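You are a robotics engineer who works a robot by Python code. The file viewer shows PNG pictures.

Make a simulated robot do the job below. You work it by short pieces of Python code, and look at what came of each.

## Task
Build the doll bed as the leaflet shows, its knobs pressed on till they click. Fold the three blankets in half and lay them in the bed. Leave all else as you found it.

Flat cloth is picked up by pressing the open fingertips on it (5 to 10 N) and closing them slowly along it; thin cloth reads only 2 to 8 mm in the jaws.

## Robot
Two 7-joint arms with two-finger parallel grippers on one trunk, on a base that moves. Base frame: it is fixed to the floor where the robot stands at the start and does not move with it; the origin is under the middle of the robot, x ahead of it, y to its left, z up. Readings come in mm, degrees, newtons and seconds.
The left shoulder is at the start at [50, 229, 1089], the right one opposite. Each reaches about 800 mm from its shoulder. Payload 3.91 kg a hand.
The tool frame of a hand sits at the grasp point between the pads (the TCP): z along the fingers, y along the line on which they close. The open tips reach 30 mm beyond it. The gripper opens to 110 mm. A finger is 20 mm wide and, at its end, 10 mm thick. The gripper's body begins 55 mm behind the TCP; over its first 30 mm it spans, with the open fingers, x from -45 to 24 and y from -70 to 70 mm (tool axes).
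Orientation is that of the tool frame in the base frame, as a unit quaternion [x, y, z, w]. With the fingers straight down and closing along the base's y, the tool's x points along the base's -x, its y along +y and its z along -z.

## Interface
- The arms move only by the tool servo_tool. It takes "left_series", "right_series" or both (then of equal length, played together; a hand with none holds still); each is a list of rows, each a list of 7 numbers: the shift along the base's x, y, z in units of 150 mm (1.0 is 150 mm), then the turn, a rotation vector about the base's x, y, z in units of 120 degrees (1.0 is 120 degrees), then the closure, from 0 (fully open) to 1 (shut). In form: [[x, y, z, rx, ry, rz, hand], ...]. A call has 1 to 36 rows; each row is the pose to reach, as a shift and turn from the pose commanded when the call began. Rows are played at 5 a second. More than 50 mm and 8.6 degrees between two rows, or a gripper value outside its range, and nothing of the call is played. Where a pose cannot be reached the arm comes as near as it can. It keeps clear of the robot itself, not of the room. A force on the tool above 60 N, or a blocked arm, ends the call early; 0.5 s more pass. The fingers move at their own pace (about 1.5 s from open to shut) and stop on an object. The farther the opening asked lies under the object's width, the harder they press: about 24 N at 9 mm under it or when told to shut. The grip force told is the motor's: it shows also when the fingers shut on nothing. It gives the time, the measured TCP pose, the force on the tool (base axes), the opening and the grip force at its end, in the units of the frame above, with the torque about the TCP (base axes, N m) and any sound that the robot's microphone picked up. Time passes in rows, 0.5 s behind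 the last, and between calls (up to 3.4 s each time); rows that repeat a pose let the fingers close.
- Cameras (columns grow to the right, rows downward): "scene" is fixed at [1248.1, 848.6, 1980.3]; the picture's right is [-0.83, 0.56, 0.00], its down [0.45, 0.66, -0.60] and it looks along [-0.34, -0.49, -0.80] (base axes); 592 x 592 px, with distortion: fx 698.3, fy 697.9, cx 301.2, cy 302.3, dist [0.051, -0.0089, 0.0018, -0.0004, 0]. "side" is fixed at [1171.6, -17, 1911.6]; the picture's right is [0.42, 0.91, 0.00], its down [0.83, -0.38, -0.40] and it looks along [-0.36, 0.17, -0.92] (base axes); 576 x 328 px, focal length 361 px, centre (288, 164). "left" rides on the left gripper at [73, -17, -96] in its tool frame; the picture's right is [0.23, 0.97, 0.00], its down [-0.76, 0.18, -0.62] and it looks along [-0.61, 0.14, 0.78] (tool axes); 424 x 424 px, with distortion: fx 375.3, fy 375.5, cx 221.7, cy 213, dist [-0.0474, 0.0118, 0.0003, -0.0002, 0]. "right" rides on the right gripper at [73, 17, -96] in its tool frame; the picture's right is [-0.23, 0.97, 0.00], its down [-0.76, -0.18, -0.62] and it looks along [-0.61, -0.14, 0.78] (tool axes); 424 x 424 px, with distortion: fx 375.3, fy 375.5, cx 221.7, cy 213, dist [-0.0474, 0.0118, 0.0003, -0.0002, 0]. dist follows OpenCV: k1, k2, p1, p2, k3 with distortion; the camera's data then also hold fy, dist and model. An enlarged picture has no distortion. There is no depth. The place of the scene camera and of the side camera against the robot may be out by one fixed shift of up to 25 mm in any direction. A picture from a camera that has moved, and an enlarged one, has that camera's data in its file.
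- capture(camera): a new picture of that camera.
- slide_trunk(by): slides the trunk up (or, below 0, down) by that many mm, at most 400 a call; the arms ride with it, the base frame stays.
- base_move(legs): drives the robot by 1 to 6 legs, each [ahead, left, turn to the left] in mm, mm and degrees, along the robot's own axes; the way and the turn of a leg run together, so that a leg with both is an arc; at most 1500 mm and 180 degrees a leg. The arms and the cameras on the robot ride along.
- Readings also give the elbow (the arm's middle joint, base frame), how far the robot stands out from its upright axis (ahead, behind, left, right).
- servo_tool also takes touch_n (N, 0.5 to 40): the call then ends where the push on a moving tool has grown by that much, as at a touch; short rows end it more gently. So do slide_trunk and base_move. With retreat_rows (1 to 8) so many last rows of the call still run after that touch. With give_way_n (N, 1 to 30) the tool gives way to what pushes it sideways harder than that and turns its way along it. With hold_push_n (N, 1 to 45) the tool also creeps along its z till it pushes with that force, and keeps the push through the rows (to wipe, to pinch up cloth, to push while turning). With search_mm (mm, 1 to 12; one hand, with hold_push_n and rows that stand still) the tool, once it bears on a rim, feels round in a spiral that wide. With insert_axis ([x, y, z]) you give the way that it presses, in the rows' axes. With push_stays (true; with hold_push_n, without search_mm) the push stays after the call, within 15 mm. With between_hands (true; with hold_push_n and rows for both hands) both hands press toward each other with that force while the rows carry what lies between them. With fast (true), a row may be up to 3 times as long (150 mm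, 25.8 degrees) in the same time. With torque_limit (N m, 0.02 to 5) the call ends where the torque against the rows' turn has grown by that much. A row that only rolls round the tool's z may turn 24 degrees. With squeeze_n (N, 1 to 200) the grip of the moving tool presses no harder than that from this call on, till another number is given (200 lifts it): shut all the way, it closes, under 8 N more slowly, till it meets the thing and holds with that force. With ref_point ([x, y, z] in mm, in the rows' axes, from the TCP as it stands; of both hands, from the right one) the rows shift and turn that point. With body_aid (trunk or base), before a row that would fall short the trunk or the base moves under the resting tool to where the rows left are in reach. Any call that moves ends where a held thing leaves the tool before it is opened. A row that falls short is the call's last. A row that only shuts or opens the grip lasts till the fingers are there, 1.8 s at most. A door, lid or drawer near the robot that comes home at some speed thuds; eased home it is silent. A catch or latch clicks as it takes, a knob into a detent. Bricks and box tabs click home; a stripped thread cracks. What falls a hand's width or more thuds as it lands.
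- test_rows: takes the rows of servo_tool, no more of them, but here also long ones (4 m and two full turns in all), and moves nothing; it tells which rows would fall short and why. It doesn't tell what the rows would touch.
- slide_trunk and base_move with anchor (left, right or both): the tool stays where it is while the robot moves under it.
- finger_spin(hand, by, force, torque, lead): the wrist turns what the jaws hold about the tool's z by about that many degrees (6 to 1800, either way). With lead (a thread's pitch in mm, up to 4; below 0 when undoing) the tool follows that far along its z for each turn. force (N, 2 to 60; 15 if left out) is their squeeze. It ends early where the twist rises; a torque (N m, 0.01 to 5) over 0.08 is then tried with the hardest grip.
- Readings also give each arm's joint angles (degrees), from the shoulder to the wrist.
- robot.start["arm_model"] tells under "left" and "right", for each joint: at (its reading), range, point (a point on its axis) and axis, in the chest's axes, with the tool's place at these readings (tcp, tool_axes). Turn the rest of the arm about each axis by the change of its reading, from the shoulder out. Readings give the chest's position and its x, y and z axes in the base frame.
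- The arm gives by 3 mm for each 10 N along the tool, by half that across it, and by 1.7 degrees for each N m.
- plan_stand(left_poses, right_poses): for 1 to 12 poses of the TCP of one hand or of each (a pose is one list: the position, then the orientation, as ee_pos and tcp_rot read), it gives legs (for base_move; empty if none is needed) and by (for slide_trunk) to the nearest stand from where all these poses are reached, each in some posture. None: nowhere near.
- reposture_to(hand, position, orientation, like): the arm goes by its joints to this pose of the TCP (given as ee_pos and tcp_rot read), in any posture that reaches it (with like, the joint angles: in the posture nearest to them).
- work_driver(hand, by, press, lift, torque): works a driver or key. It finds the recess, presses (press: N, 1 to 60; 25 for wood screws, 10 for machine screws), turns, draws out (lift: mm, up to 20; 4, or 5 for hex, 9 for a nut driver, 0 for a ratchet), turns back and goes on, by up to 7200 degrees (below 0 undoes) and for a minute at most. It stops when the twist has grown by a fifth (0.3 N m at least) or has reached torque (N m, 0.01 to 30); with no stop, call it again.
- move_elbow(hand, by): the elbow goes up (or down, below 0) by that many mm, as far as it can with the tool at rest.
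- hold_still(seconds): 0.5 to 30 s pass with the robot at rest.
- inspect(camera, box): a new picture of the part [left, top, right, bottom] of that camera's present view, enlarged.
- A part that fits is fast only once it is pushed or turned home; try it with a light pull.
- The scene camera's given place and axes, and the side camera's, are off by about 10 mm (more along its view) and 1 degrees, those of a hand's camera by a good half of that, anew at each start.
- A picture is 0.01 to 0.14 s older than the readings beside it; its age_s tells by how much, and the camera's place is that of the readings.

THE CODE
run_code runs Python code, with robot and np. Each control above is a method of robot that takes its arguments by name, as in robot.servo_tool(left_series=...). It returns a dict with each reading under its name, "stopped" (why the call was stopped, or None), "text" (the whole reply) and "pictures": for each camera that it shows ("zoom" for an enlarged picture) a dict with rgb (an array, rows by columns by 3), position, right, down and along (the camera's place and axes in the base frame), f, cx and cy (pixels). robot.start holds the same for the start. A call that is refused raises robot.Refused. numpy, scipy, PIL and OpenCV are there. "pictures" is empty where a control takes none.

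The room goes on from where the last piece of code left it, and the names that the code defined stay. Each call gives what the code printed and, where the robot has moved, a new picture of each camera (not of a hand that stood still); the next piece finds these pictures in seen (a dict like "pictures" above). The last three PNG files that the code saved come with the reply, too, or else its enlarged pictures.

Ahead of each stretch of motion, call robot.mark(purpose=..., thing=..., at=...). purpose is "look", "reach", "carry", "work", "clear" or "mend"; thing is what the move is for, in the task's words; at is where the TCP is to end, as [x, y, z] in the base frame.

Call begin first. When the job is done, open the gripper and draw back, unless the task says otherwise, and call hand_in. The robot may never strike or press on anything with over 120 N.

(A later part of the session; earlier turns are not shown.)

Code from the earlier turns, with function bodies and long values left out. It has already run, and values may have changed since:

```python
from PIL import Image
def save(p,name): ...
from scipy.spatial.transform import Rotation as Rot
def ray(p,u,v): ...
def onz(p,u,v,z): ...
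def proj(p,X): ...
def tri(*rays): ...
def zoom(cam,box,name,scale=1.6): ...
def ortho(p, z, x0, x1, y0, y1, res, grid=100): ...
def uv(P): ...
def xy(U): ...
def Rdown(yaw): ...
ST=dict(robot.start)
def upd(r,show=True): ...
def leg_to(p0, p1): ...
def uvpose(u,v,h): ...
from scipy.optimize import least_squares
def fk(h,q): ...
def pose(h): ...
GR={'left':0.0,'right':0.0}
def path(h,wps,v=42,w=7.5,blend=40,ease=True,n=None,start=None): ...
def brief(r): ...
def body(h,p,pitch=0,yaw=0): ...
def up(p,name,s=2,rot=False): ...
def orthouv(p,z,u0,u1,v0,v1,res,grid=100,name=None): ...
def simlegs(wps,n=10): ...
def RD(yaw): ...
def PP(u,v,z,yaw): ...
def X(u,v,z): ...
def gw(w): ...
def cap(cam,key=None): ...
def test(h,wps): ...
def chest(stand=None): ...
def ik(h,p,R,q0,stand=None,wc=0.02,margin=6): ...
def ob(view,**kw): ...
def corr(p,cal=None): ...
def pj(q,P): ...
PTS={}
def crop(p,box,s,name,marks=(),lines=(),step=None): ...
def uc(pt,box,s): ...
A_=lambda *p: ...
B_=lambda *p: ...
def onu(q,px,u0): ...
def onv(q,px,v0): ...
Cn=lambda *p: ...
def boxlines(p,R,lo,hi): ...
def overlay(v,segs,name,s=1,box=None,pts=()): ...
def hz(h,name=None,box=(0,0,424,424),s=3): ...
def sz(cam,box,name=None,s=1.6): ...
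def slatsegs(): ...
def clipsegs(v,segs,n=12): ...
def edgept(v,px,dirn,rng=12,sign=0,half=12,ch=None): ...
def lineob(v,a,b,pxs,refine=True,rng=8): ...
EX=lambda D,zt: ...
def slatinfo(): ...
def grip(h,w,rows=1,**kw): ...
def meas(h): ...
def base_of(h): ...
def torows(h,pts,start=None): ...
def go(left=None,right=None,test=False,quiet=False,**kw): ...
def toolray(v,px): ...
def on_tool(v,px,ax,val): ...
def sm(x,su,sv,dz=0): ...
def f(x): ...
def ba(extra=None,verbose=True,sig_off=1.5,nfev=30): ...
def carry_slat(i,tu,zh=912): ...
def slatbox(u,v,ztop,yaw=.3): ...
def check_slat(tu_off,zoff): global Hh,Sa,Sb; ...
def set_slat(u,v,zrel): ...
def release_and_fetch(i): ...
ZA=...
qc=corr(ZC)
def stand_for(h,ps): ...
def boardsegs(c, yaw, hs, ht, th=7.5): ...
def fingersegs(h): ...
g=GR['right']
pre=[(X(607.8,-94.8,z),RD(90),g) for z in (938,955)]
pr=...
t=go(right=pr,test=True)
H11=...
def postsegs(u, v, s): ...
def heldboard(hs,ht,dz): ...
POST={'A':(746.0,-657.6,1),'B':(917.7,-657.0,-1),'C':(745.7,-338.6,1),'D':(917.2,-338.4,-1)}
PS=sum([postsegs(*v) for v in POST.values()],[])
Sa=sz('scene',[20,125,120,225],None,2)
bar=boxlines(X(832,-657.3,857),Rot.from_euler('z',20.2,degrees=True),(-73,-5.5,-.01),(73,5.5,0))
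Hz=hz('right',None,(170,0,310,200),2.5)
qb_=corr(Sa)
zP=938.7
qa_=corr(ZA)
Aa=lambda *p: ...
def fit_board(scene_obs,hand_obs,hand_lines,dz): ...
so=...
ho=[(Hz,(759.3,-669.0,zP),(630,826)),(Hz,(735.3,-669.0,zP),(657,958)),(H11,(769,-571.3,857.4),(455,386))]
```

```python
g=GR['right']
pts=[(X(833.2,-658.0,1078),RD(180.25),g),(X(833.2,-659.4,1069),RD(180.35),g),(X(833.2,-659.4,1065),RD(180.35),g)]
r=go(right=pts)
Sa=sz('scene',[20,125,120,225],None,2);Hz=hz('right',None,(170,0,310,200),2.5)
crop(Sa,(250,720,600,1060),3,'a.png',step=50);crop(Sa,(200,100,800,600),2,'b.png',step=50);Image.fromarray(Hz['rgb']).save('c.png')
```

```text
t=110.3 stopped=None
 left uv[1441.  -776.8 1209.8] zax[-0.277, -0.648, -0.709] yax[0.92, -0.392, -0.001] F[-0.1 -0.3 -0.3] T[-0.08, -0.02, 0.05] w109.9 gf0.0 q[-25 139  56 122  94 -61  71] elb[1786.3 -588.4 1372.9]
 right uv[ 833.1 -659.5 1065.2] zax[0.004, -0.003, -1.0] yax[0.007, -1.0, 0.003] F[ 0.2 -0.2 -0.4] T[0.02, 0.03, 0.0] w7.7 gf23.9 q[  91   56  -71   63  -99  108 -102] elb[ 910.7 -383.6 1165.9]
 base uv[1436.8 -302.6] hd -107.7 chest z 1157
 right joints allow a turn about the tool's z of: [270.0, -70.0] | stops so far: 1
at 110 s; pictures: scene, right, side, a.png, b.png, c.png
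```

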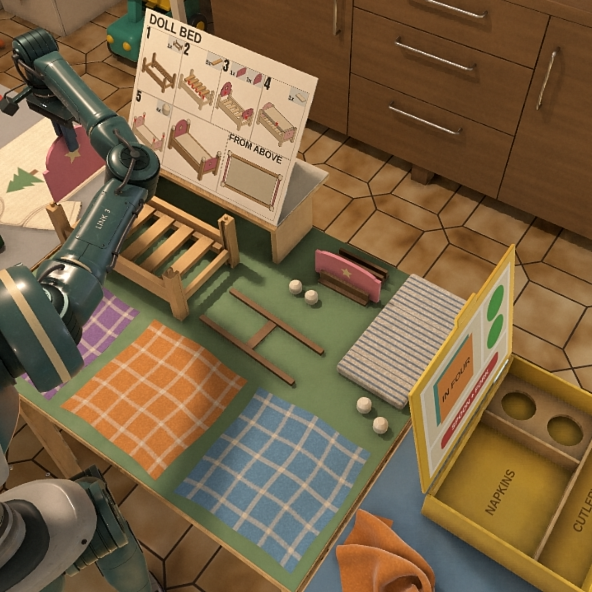

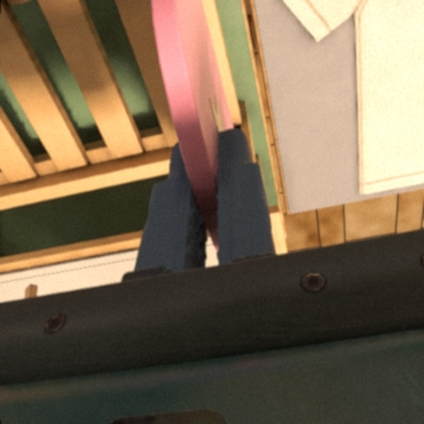

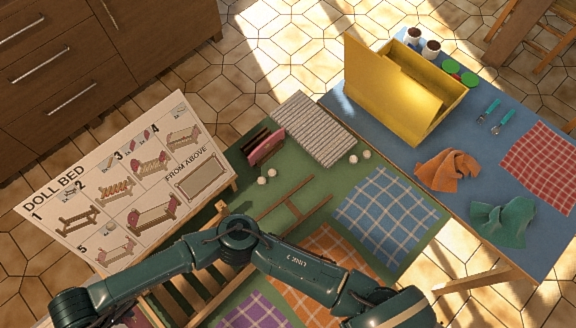

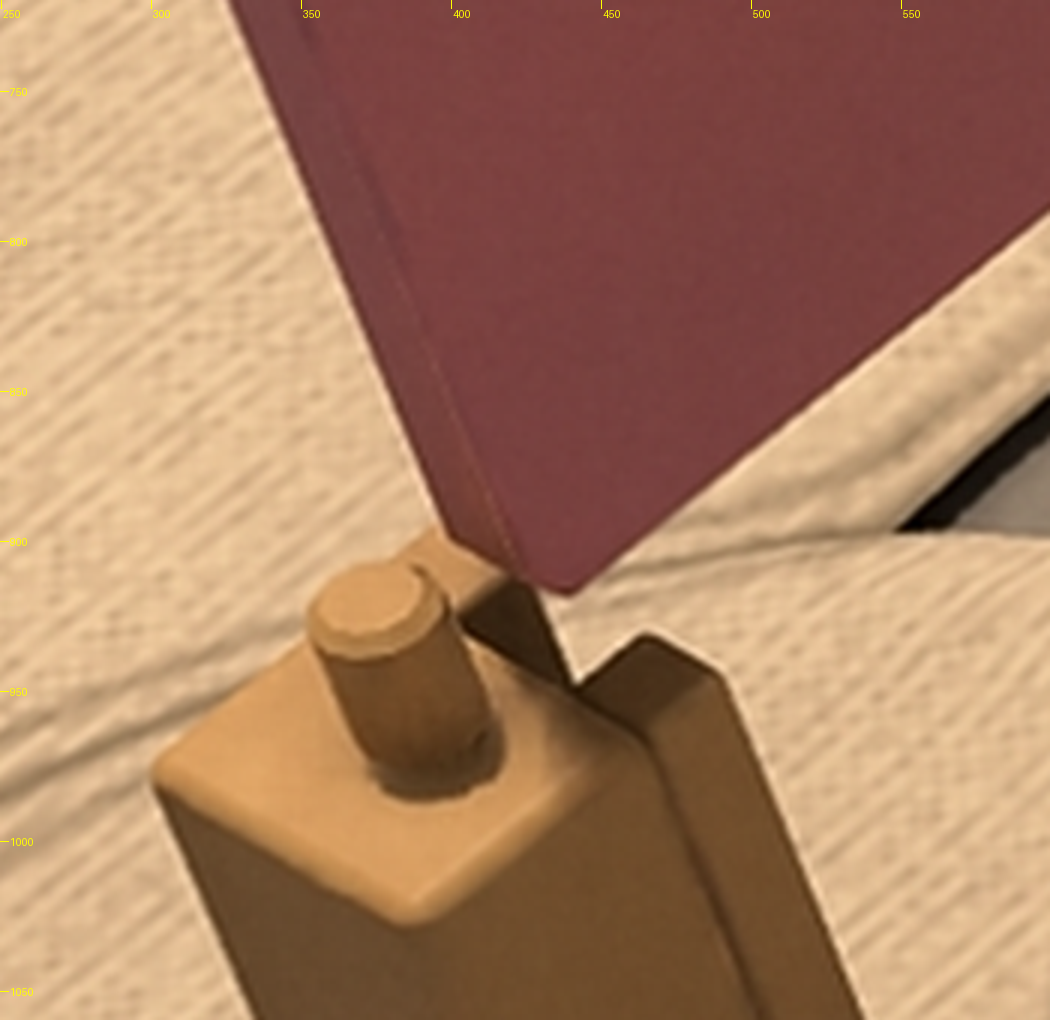

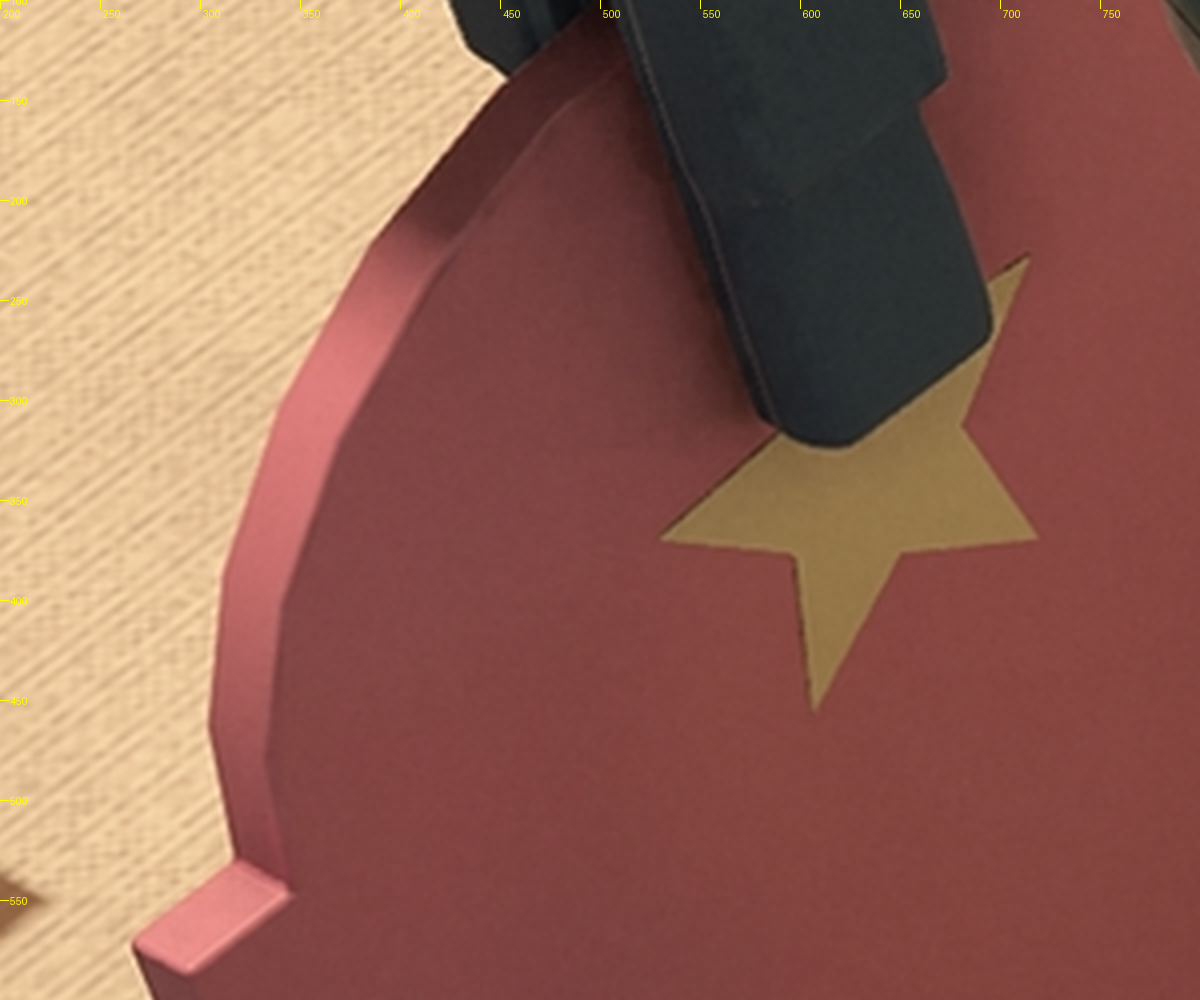

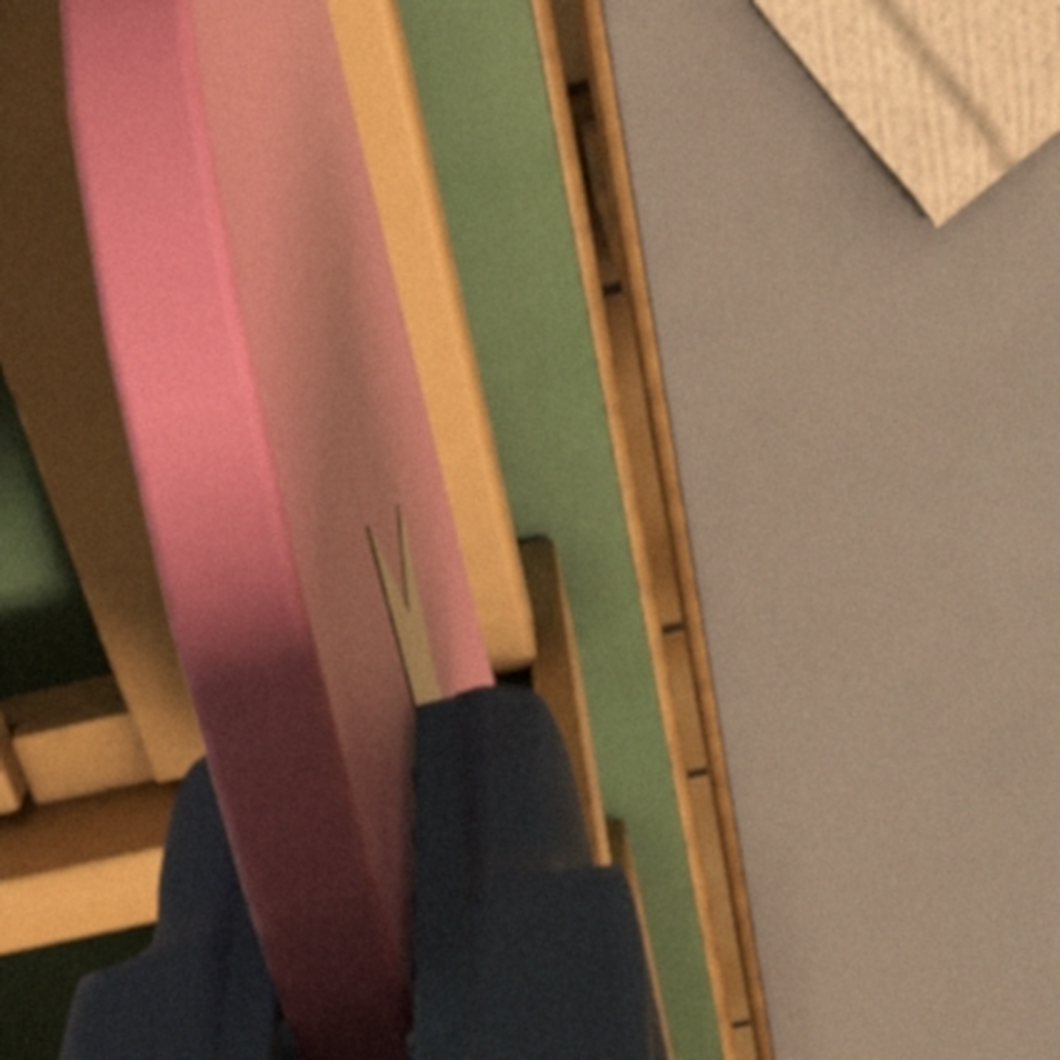

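```python
g=GR['right']
pts=[(X(833.2,-659.4,z),RD(180.35),g) for z in (1060,1054,1044,1028,1010,994,984,980,980)]
r=go(right=pts,touch_n=3)
Sa=sz('scene',[30,140,130,240],'a.png',1.6);Hz=hz('right','c.png',s=2)
```

```text
t=114.1 stopped=None
 left uv[1441.  -776.8 1209.7] zax[-0.277, -0.648, -0.709] yax[0.92, -0.392, -0.001] F[ 0.  -0.2 -0.2] T[-0.07, -0.02, 0.05] w109.9 gf0.0 q[-25 139  56 122  94 -61  71] elb[1786.3 -588.4 1372.9]
 right uv[ 833.6 -659.9  979.5] zax[-0.004, 0.003, -1.0] yax[0.005, -1.0, -0.003] F[-0.   0.2 -0.6] T[-0.03, -0.02, -0.01] w7.7 gf23.8 q[  81   58  -72   67  -99   98 -101] elb[ 908.1 -371.1 1134. ]
 base uv[1436.8 -302.6] hd -107.7 chest z 1157
 right joints allow a turn about the tool's z of: [270.0, -70.0] | stops so far: 1
at 114 s; pictures: scene, right, side, a.png, c.png
```

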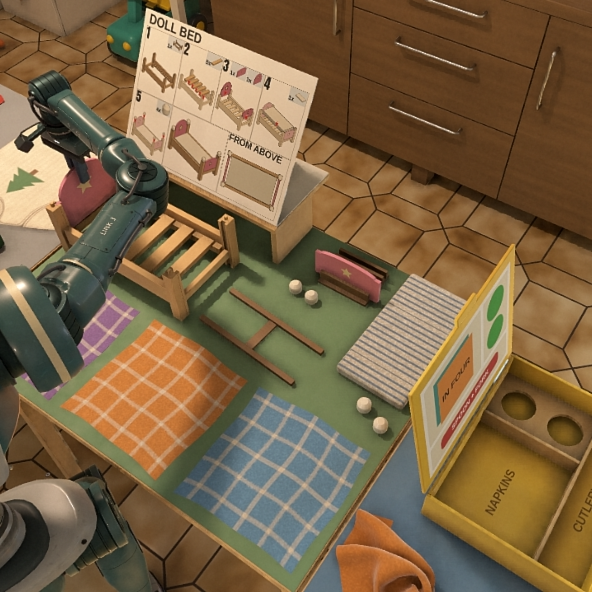

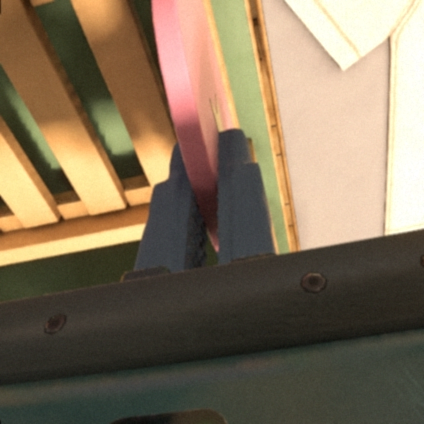

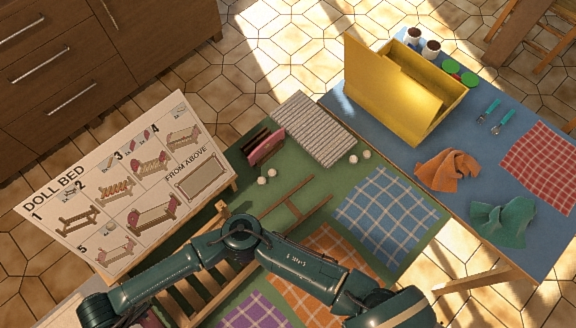

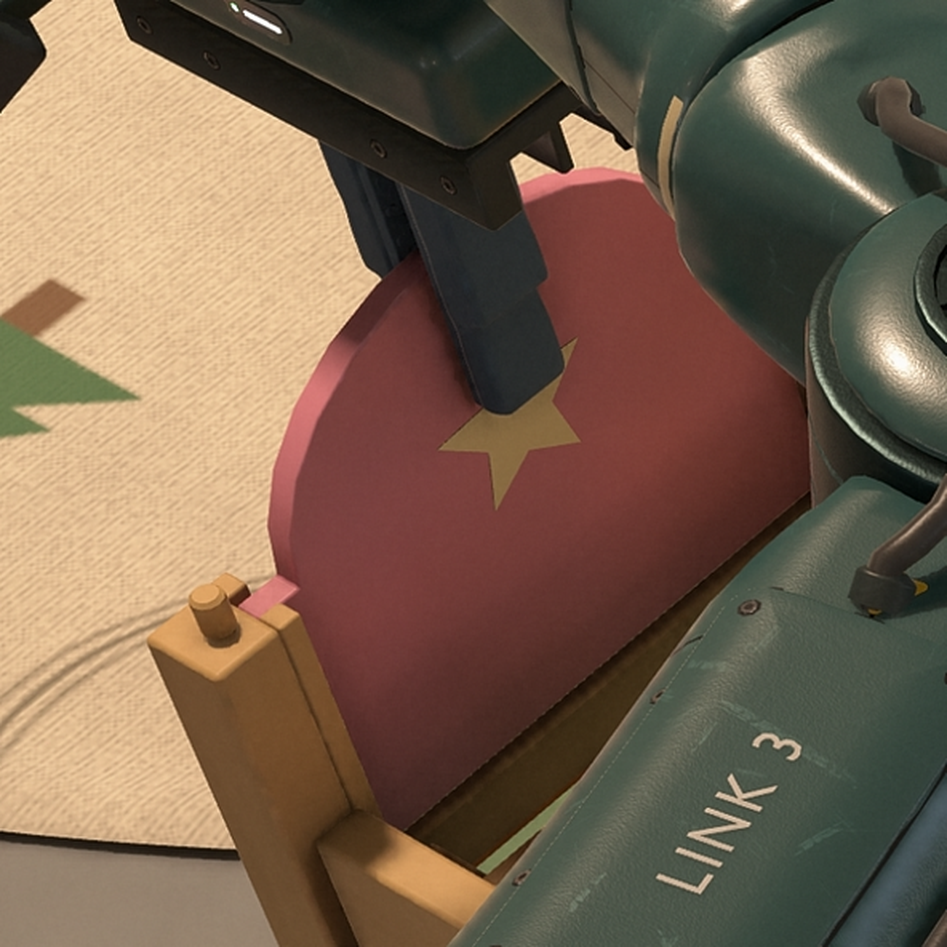

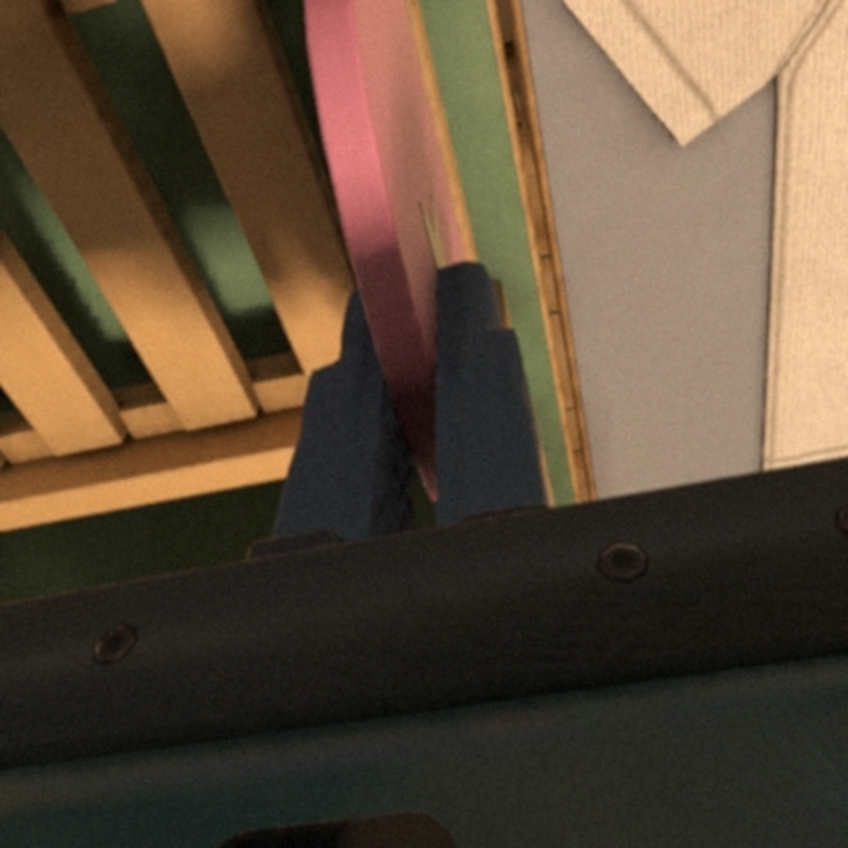

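```python
g=GR['right'];R_=RD(180.35)
r=go(right=[(X(833.4,-659.7,978),R_,g),(X(833.4,-659.7,978),R_,gw(30))],quiet=True);print(uv(r['right_ee_pos']),r['right_ft_force'],r['right_width'])
pr=path('right',[(X(833,-659,1040),RD(180),gw(32)),(X(815,-260,1020),RD(135),gw(34)),(X(663.5,-94.6,985),RD(90),gw(32)),(X(663.5,-94.6,935),RD(90),gw(32))],blend=[22,80,35])
print([uv(a[0]).round().astype(int).tolist() for a in pr])
t=go(right=pr,test=True)
robot.mark(purpose='reach',thing='foot board',at=list(X(663.5,-94.6,887)))
if 'every row' in t['text']:
    r=go(right=pr)
    H12=hz('right')
    overlay(H12,clipsegs(H12,boardsegs((663.5,-94.6,809),90,65,80),3),'a.png',.7)
    Sa=sz('scene',[295,205,395,305]);overlay(Sa,fingersegs('right')+boardsegs((663.5,-94.6,809),90,65,80),'b.png')
    Sc=sz('scene',[40,130,250,330],'c.png')
```

```text
[ 833.2 -659.7  978.6] [0.0, 0.1, 0.1] 29.5
[[833, -659, 1001], [833, -652, 1035], [831, -616, 1038], [829, -575, 1036], [827, -533, 1034], [825, -492, 1032], [824, -451, 1030], [822, -410, 1028], [820, -369, 1025], [818, -328, 1023], [811, -289, 1020], [798, -255, 1017], [780, -225, 1012], [757, -197, 1007], [732, -170, 1001], [708, -143, 995], [683, -116, 989], [666, -97, 974], [664, -95, 947], [664, -95, 935]]
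20 every row is in reach
t=119.5 stopped=None
 left uv[1441.1 -776.7 1209.8] zax[-0.277, -0.648, -0.709] yax[0.92, -0.392, -0.001] F[ 0.2 -0.2 -0.4] T[-0.09, 0.0, 0.04] w109.9 gf0.0 q[-25 139  56 122  94 -61  72] elb[1786.  -589.6 1374. ]
 right uv[663.1 -93.8 934.8] zax[0.002, 0.004, -1.0] yax[-1.0, 0.001, -0.002] F[ 0.2 -0.2  0.4] T[0.02, 0.03, 0.0] w32.6 gf0.1 q[ 87 114 -98  48 -82  83 -85] elb[ 961.6  -86.  1160.1]
 base uv[1436.8 -302.6] hd -107.7 chest z 1158
 right joints allow a turn about the tool's z of: [260.0, -80.0] | stops so far: 1
at 120 s; pictures: scene, right, side, a.png, b.png, c.png
```

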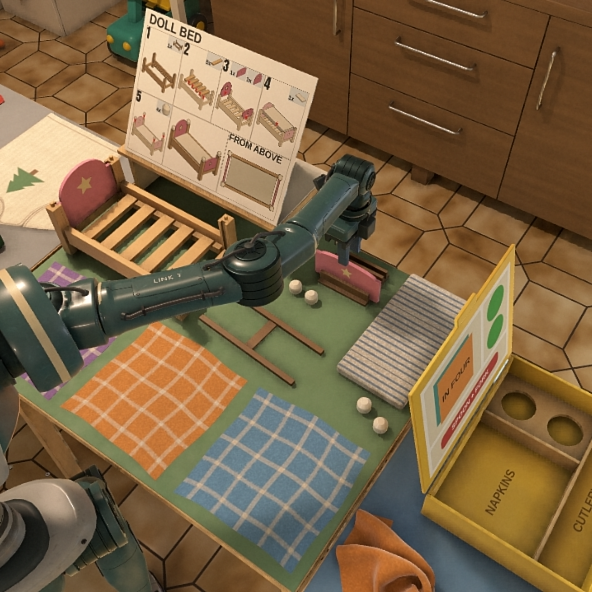

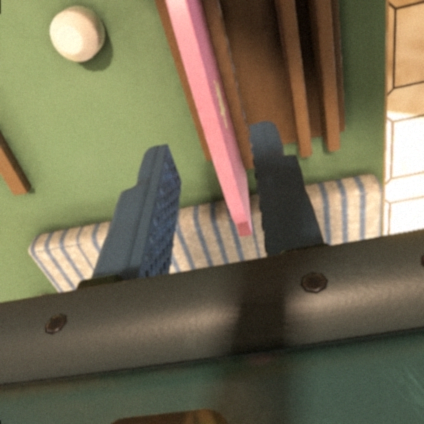

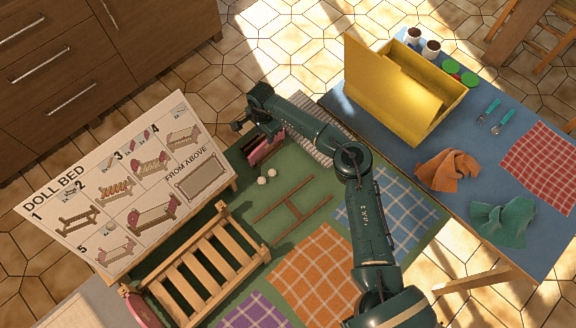

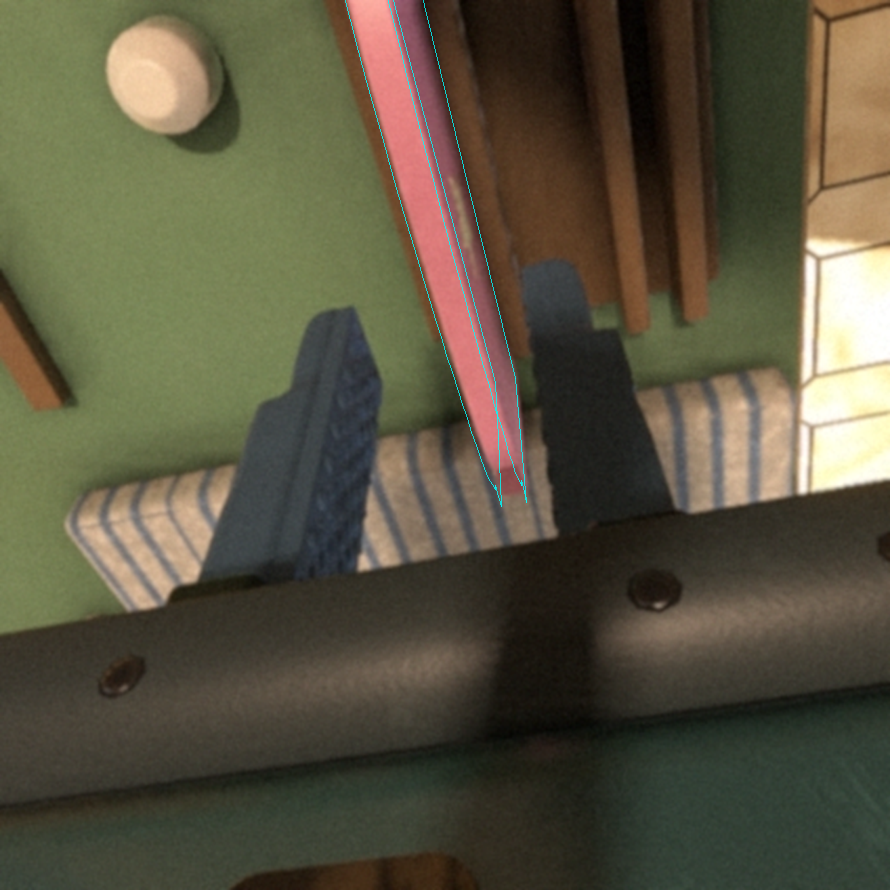

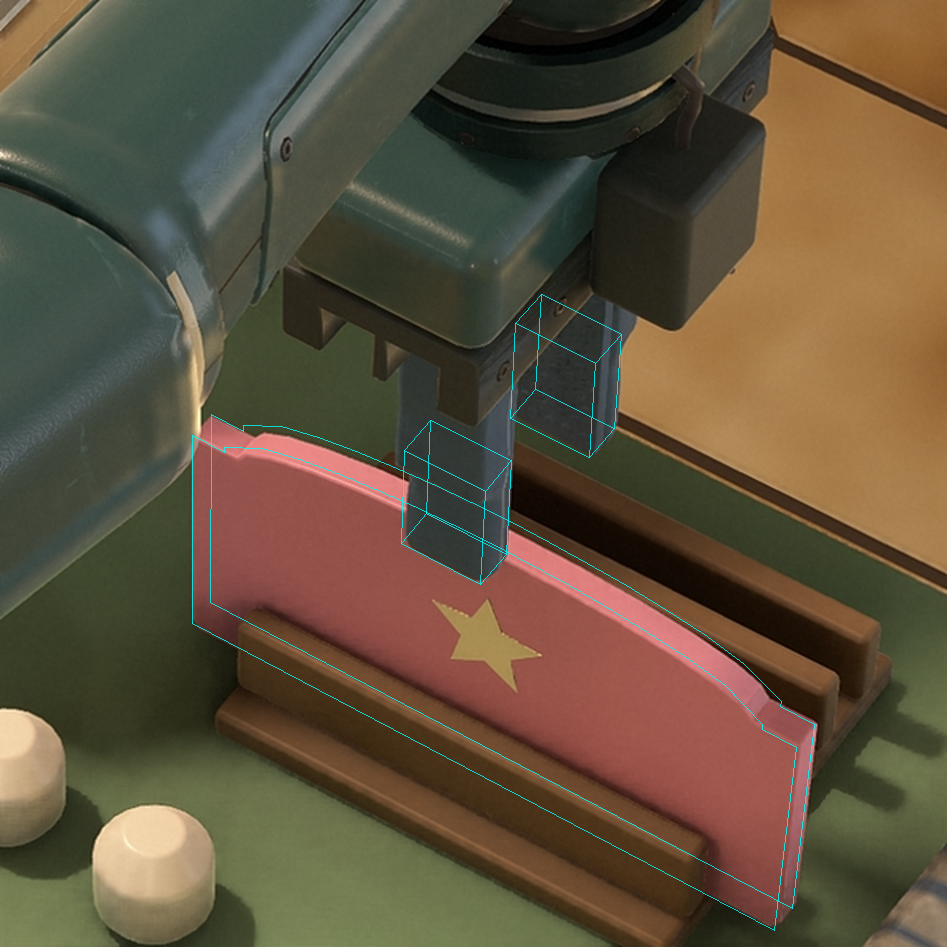

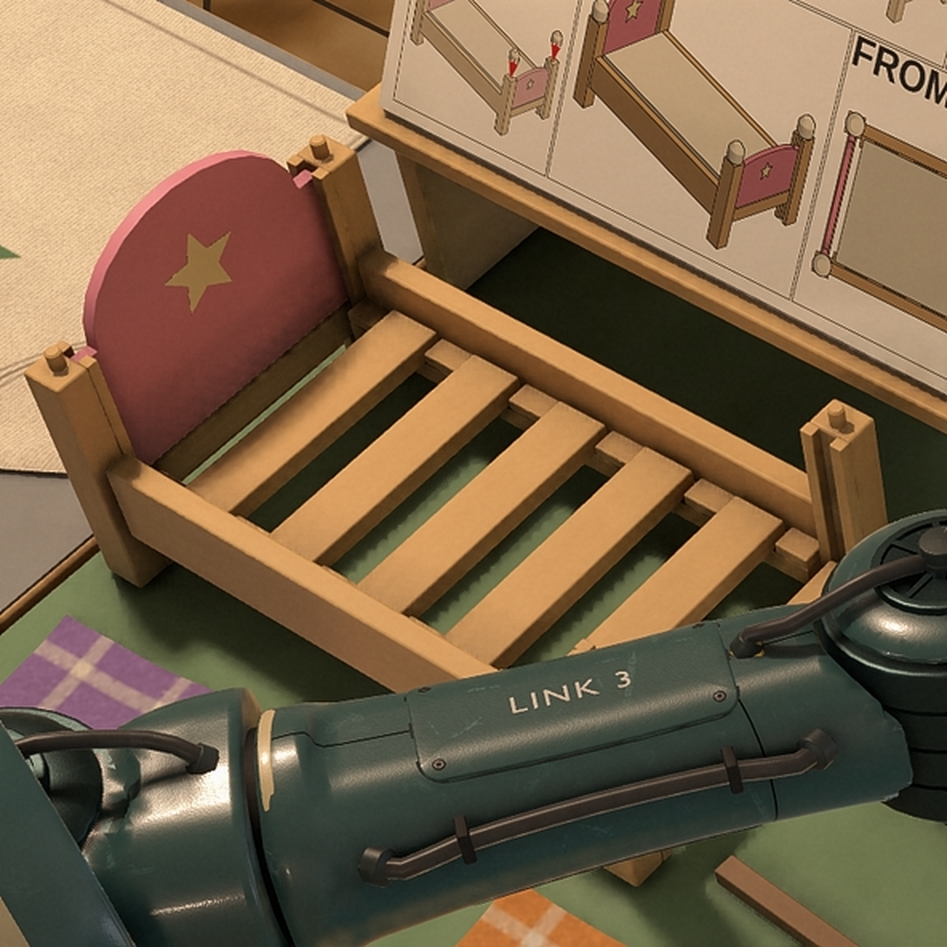

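```python
pr=path('right',[(X(663.4,-95.3,884),RD(90),gw(28))],v=25)
pr+=[pr[-1],(pr[-1][0],pr[-1][1],1.0)]
r=go(right=pr)
g=GR['right']
pre=[(X(663.4,-95.3,z),RD(90),g) for z in (892,910)]
pr=pre+path('right',[(X(668,-97,975),RD(92)),(X(800,-190,1042),RD(140)),(X(833,-339.8,1042),RD(180.2)),(X(833,-339.8,1021),None)],blend=[35,60,15],start=pre[-1][:2],v=40,w=7)
print([uv(a[0]).round().astype(int).tolist() for a in pr])
t=go(right=pr,test=True)
robot.mark(purpose='carry',thing='foot board',at=list(X(833,-339,933)))
if 'every row' in t['text'] and 6<r['right_width']<9:
    r=go(right=pr)
    Sa=sz('scene',[150,195,255,300],None,2);Sb=sz('side',[195,185,291,260],None,2);Hz=hz('right',None,(130,0,330,260),2.5)
    hb=heldboard(65,80,75)
    overlay(Sa,PS+hb,'a.png');overlay(Sb,PS+hb,'b.png');overlay(Hz,clipsegs(Hz,PS+hb,3),'c.png')
```

```text
t=121.4 stopped=None
 left uv[1441.1 -776.7 1209.8] zax[-0.277, -0.648, -0.709] yax[0.92, -0.392, -0.001] F[ 0.1 -0.4 -0.6] T[-0.09, 0.0, 0.04] w109.9 gf0.0 q[-25 139  56 122  94 -61  71] elb[1785.6 -588.3 1372.8]
 right uv[663.9 -96.1 884.3] zax[0.002, 0.004, -1.0] yax[-1.0, -0.002, -0.002] F[0.  0.  0.4] T[0.01, 0.0, 0.0] w7.7 gf23.8 q[  94  113 -111   46  -79   76  -86] elb[ 956.   -92.6 1141. ]
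 base uv[1436.8 -302.6] hd -107.7 chest z 1156
 right joints allow a turn about the tool's z of: [260.0, -80.0] | stops so far: 1
[[663, -95, 892], [663, -95, 910], [665, -96, 931], [671, -100, 966], [684, -109, 982], [701, -121, 992], [720, -133, 1001], [738, -146, 1011], [756, -159, 1020], [773, -173, 1028], [787, -190, 1034], [799, -209, 1039], [808, -230, 1041], [814, -254, 1042], [820, -279, 1042], [825, -304, 1042], [831, -329, 1042], [833, -340, 1032], [833, -340, 1021]]
19 every row is in reach
t=125.6 stopped=None
 left uv[1441.1 -776.7 1210. ] zax[-0.276, -0.649, -0.709] yax[0.921, -0.39, -0.002] F[-0.  -0.1 -0.4] T[-0.1, -0.03, 0.06] w109.9 gf0.0 q[-25 139  56 121  94 -61  71] elb[1785.6 -588.3 1372.8]
 right uv[ 833.1 -340.1 1021. ] zax[0.006, -0.001, -1.0] yax[0.001, -1.0, 0.001] F[-0.  -0.1 -0.6] T[0.01, 0.01, 0.0] w7.7 gf24.0 q[  80  118  -74  110  -83   95 -114] elb[ 971.6  -75.8 1183. ]
 base uv[1436.8 -302.6] hd -107.7 chest z 1156
 right joints allow a turn about the tool's z of: [290.0, -50.0] | stops so far: 1
at 126 s; pictures: scene, right, side, a.png, b.png, c.png
```

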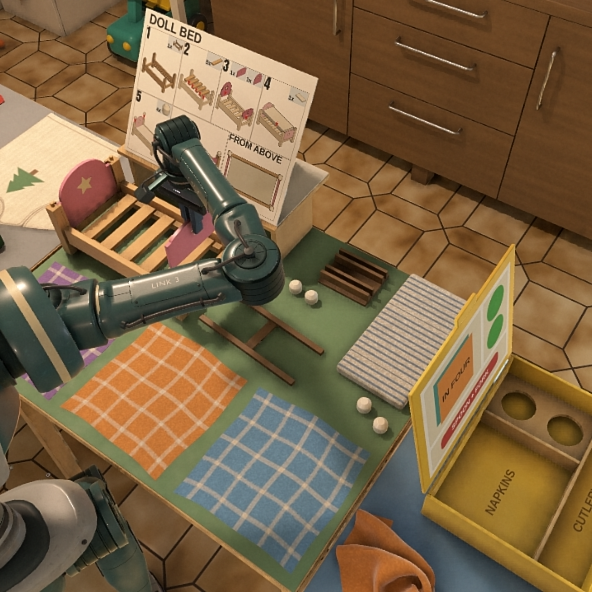

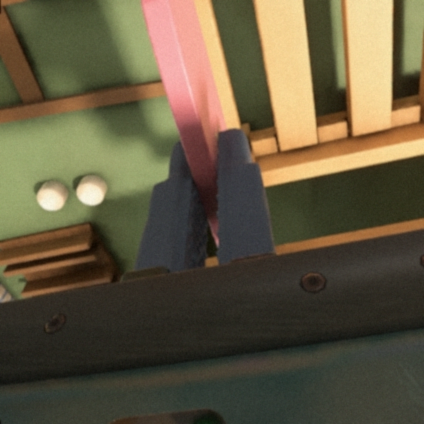

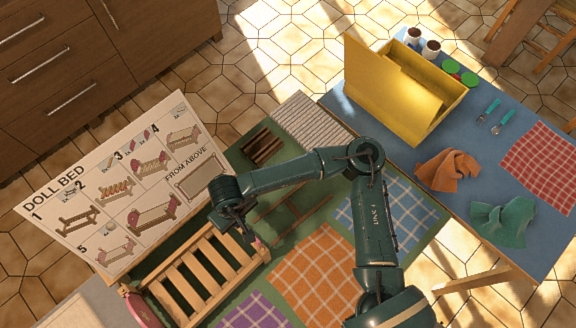

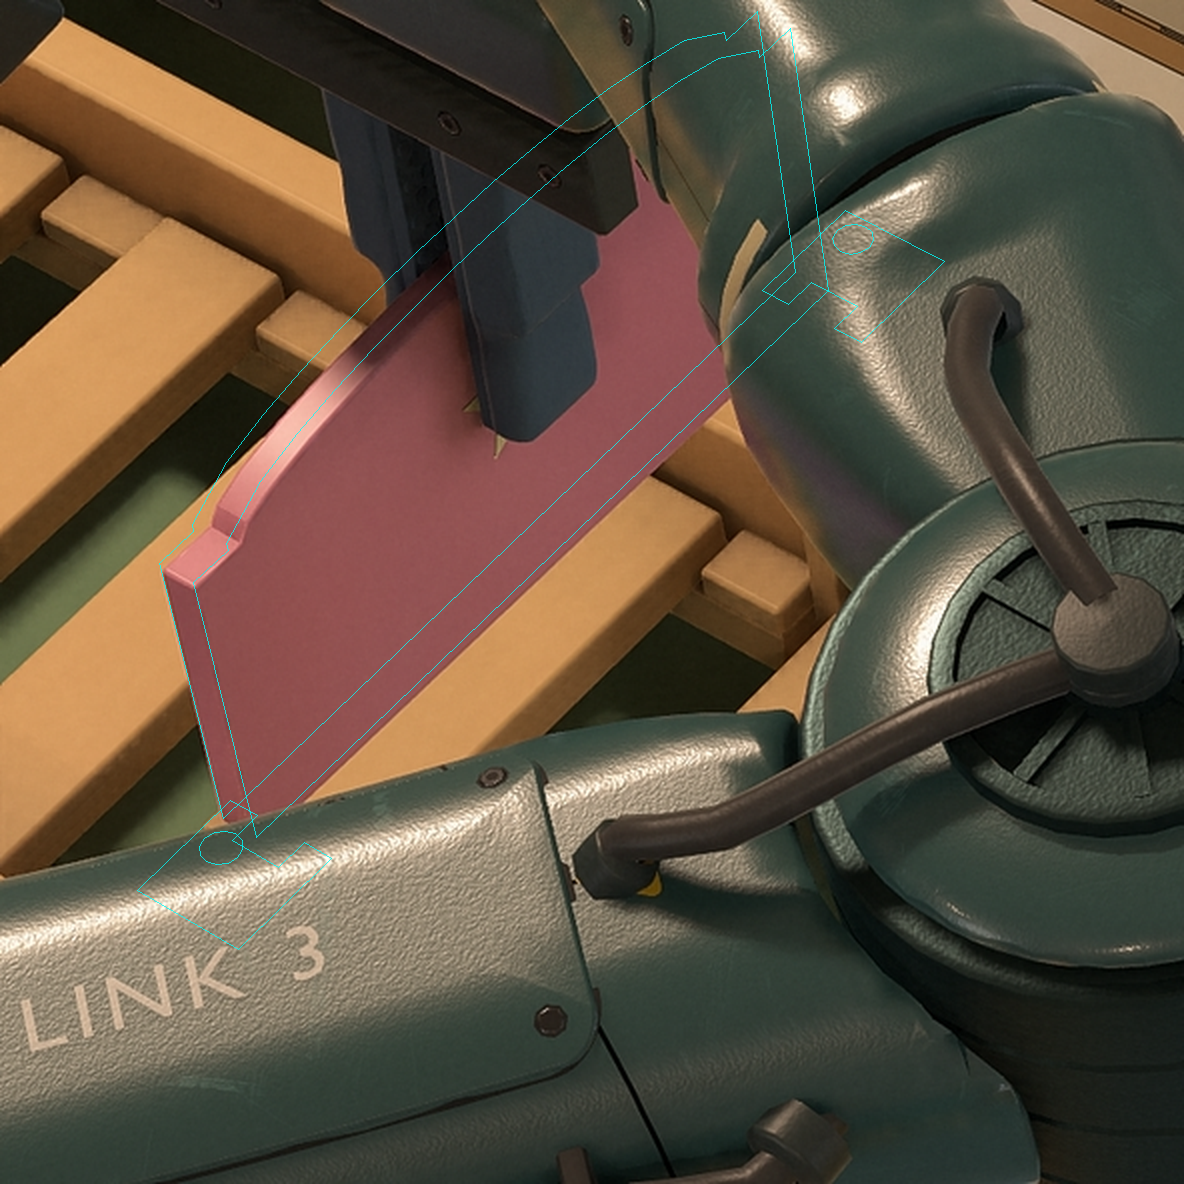

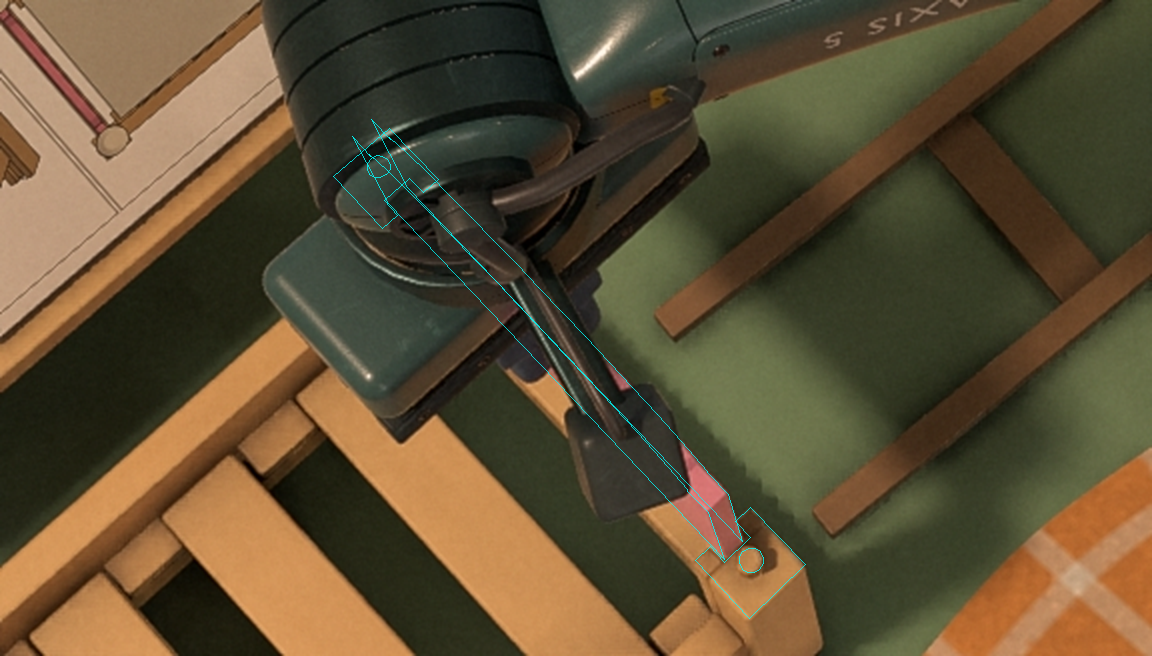

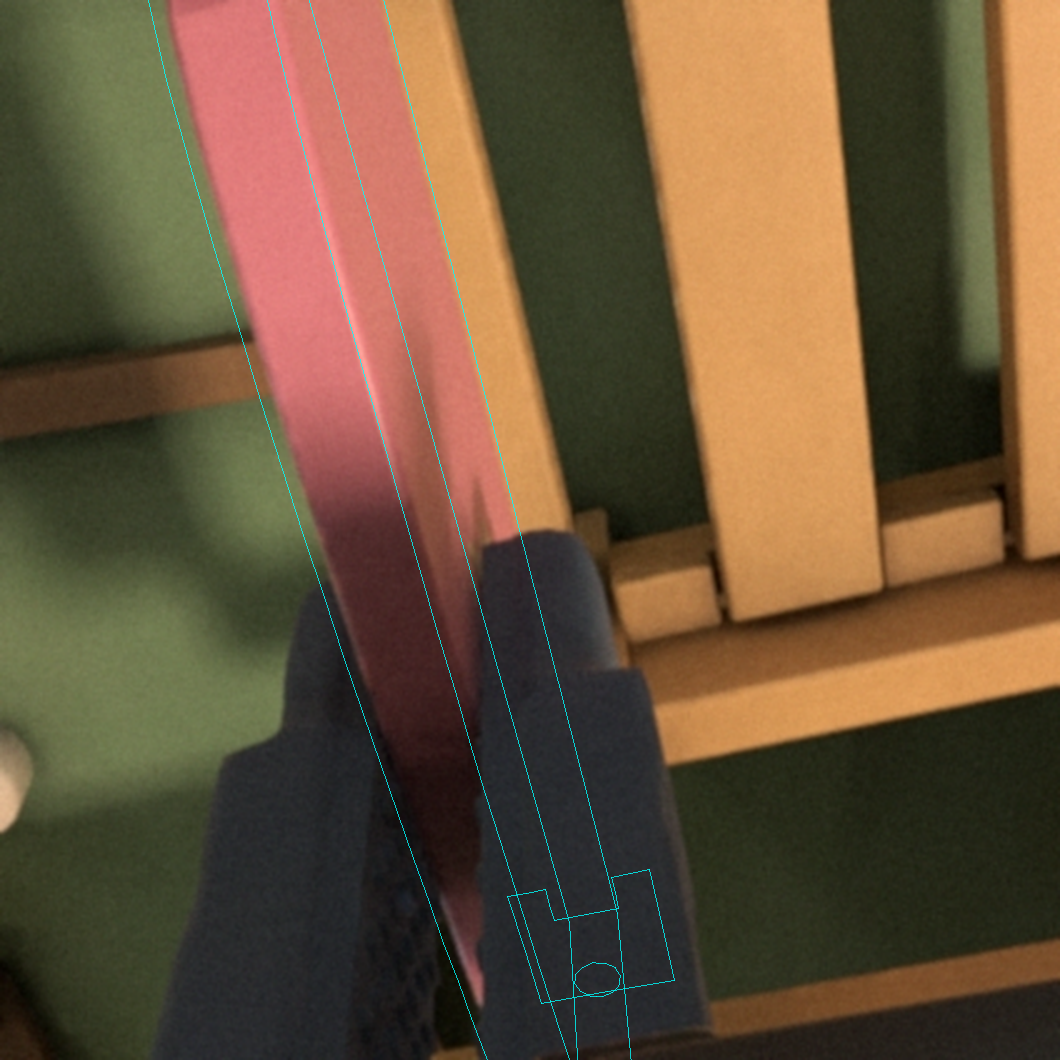

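```python
crop(Sb,(660,440,830,640),5,'a.png',step=20)
so=[(Sa,(77.5,-3.8,64.8),(196,588)),(Sa,(77.5,3.8,64.8),(162,570)),(Sb,(77.5,-3.8,64.8),(730,495)),(Sb,(77.5,3.8,64.8),(711,511))]
ho=[(Hz,tuple(uv(PTS['T5fp'])),(615,585)),(Hz,tuple(uv(PTS['T5fm'])),(711,564)),(Hz,tuple(uv(PTS['T5bm'])),(721,624)),(Hz,tuple(uv(PTS['T4fm'])),(1000,496))]
e1,_=edgept(Hz,(462,30),(.23,1),10);e2,_=edgept(Hz,(562,480),(.23,1),10);print(e1,e2)
bar=((759,-344.3,857),(905,-344.0,857))
mid,ends=fit_board(so,ho,[(Hz,bar,e1),(Hz,bar,e2)],75.3)
qa_=corr(Sa)
for px in [(330,775),(520,598),(720,410)]:
    e,_=edgept(Sa,px,(1,-.93),12);print(e,uv(onz(qa_,*e,mid[2])))
print('bar edges',[uv(onz(qc,*a,857)) for a in [(226,852),(608,466),(647,485),(240,905)]])
```

```text
[457.9  31. ] [563.  479.8]
x [ 1.28  0.38  1.26  0.06 -0.01  0.39 -0.67 -0.13  0.86]
res [ 0.14  0.03 -0.3  -0.55  0.94 -0.78  0.6   0.48  1.61 -1.87  1.43 -0.53  0.82 -0.55  1.78  1.56  1.18  2.81  0.32  0.1   0.32  0.19 -0.04  1.29
 -0.67  0.43  0.86]
bottom ends [array([ 756.74, -340.13,  945.59]), array([ 911.73, -338.99,  946.59])] mid [ 834.24 -339.56  946.09] tcp [ 833.14 -340.06 1021.  ]
[330.9 775.9] [ 893.3 -335.   946.1]
[519.3 597.3] [ 844.  -334.6  946.1]
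[718.5 408.4] [ 789.8 -334.1  946.1]
bar edges [array([ 891.9, -342.3,  857. ]), array([ 759.6, -343.3,  857. ]), array([ 759.1, -332.5,  857. ]), array([ 901.2, -330.4,  857. ])]
at 126 s; pictures: a.png
```

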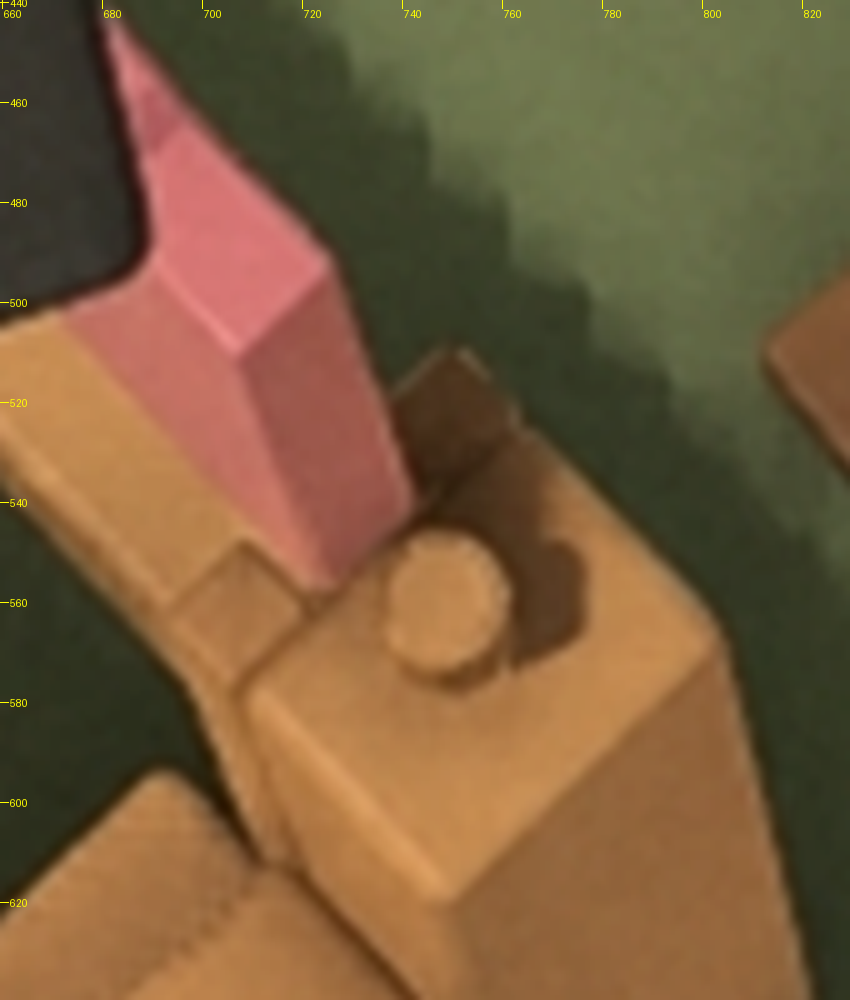

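```python
g=GR['right'];R_=RD(180.3)
pts=[(X(830.6,-339.4,1020.5),R_,g)]+[(X(830.6,-339.4,z),R_,g) for z in (1018,1014,1009,1000,984,966,950,939,933.5,933.5)]
r=go(right=pts,touch_n=3)
Sa=sz('scene',[150,205,255,310],'a.png',1.6);Sb=sz('side',[195,185,291,260],'b.png',2)
```

```text
t=130.3 stopped=stopped in row 11 (right hand): the force on the tool changed by as much as was asked; the commanded pose now lies on the row's line, as far along as the tool got
 left uv[1441.1 -776.8 1209.7] zax[-0.277, -0.648, -0.709] yax[0.92, -0.392, -0.001] F[-0.  -0.1 -1. ] T[-0.16, -0.03, 0.06] w109.9 gf0.1 q[-25 139  56 121  94 -61  71] elb[1785.6 -588.3 1372.8]
 right uv[ 830.5 -339.2  933.6] zax[0.004, 0.001, -1.0] yax[0.009, -1.0, -0.001] F[ 0.  -0.2  0.5] T[-0.01, 0.05, -0.04] w7.7 gf23.6 q[  78  117  -89  111  -88   79 -115] elb[ 968.5  -78.9 1181.9]
 base uv[1436.8 -302.6] hd -107.7 chest z 1156
 right joints allow a turn about the tool's z of: [280.0, -50.0] | stops so far: 1 | stopped in row 11 (right hand): the force on the tool changed by as much as was asked; the commanded pose now lies on the row's line, as far along as the tool got
at 130 s; pictures: scene, right, side, a.png, b.png
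```

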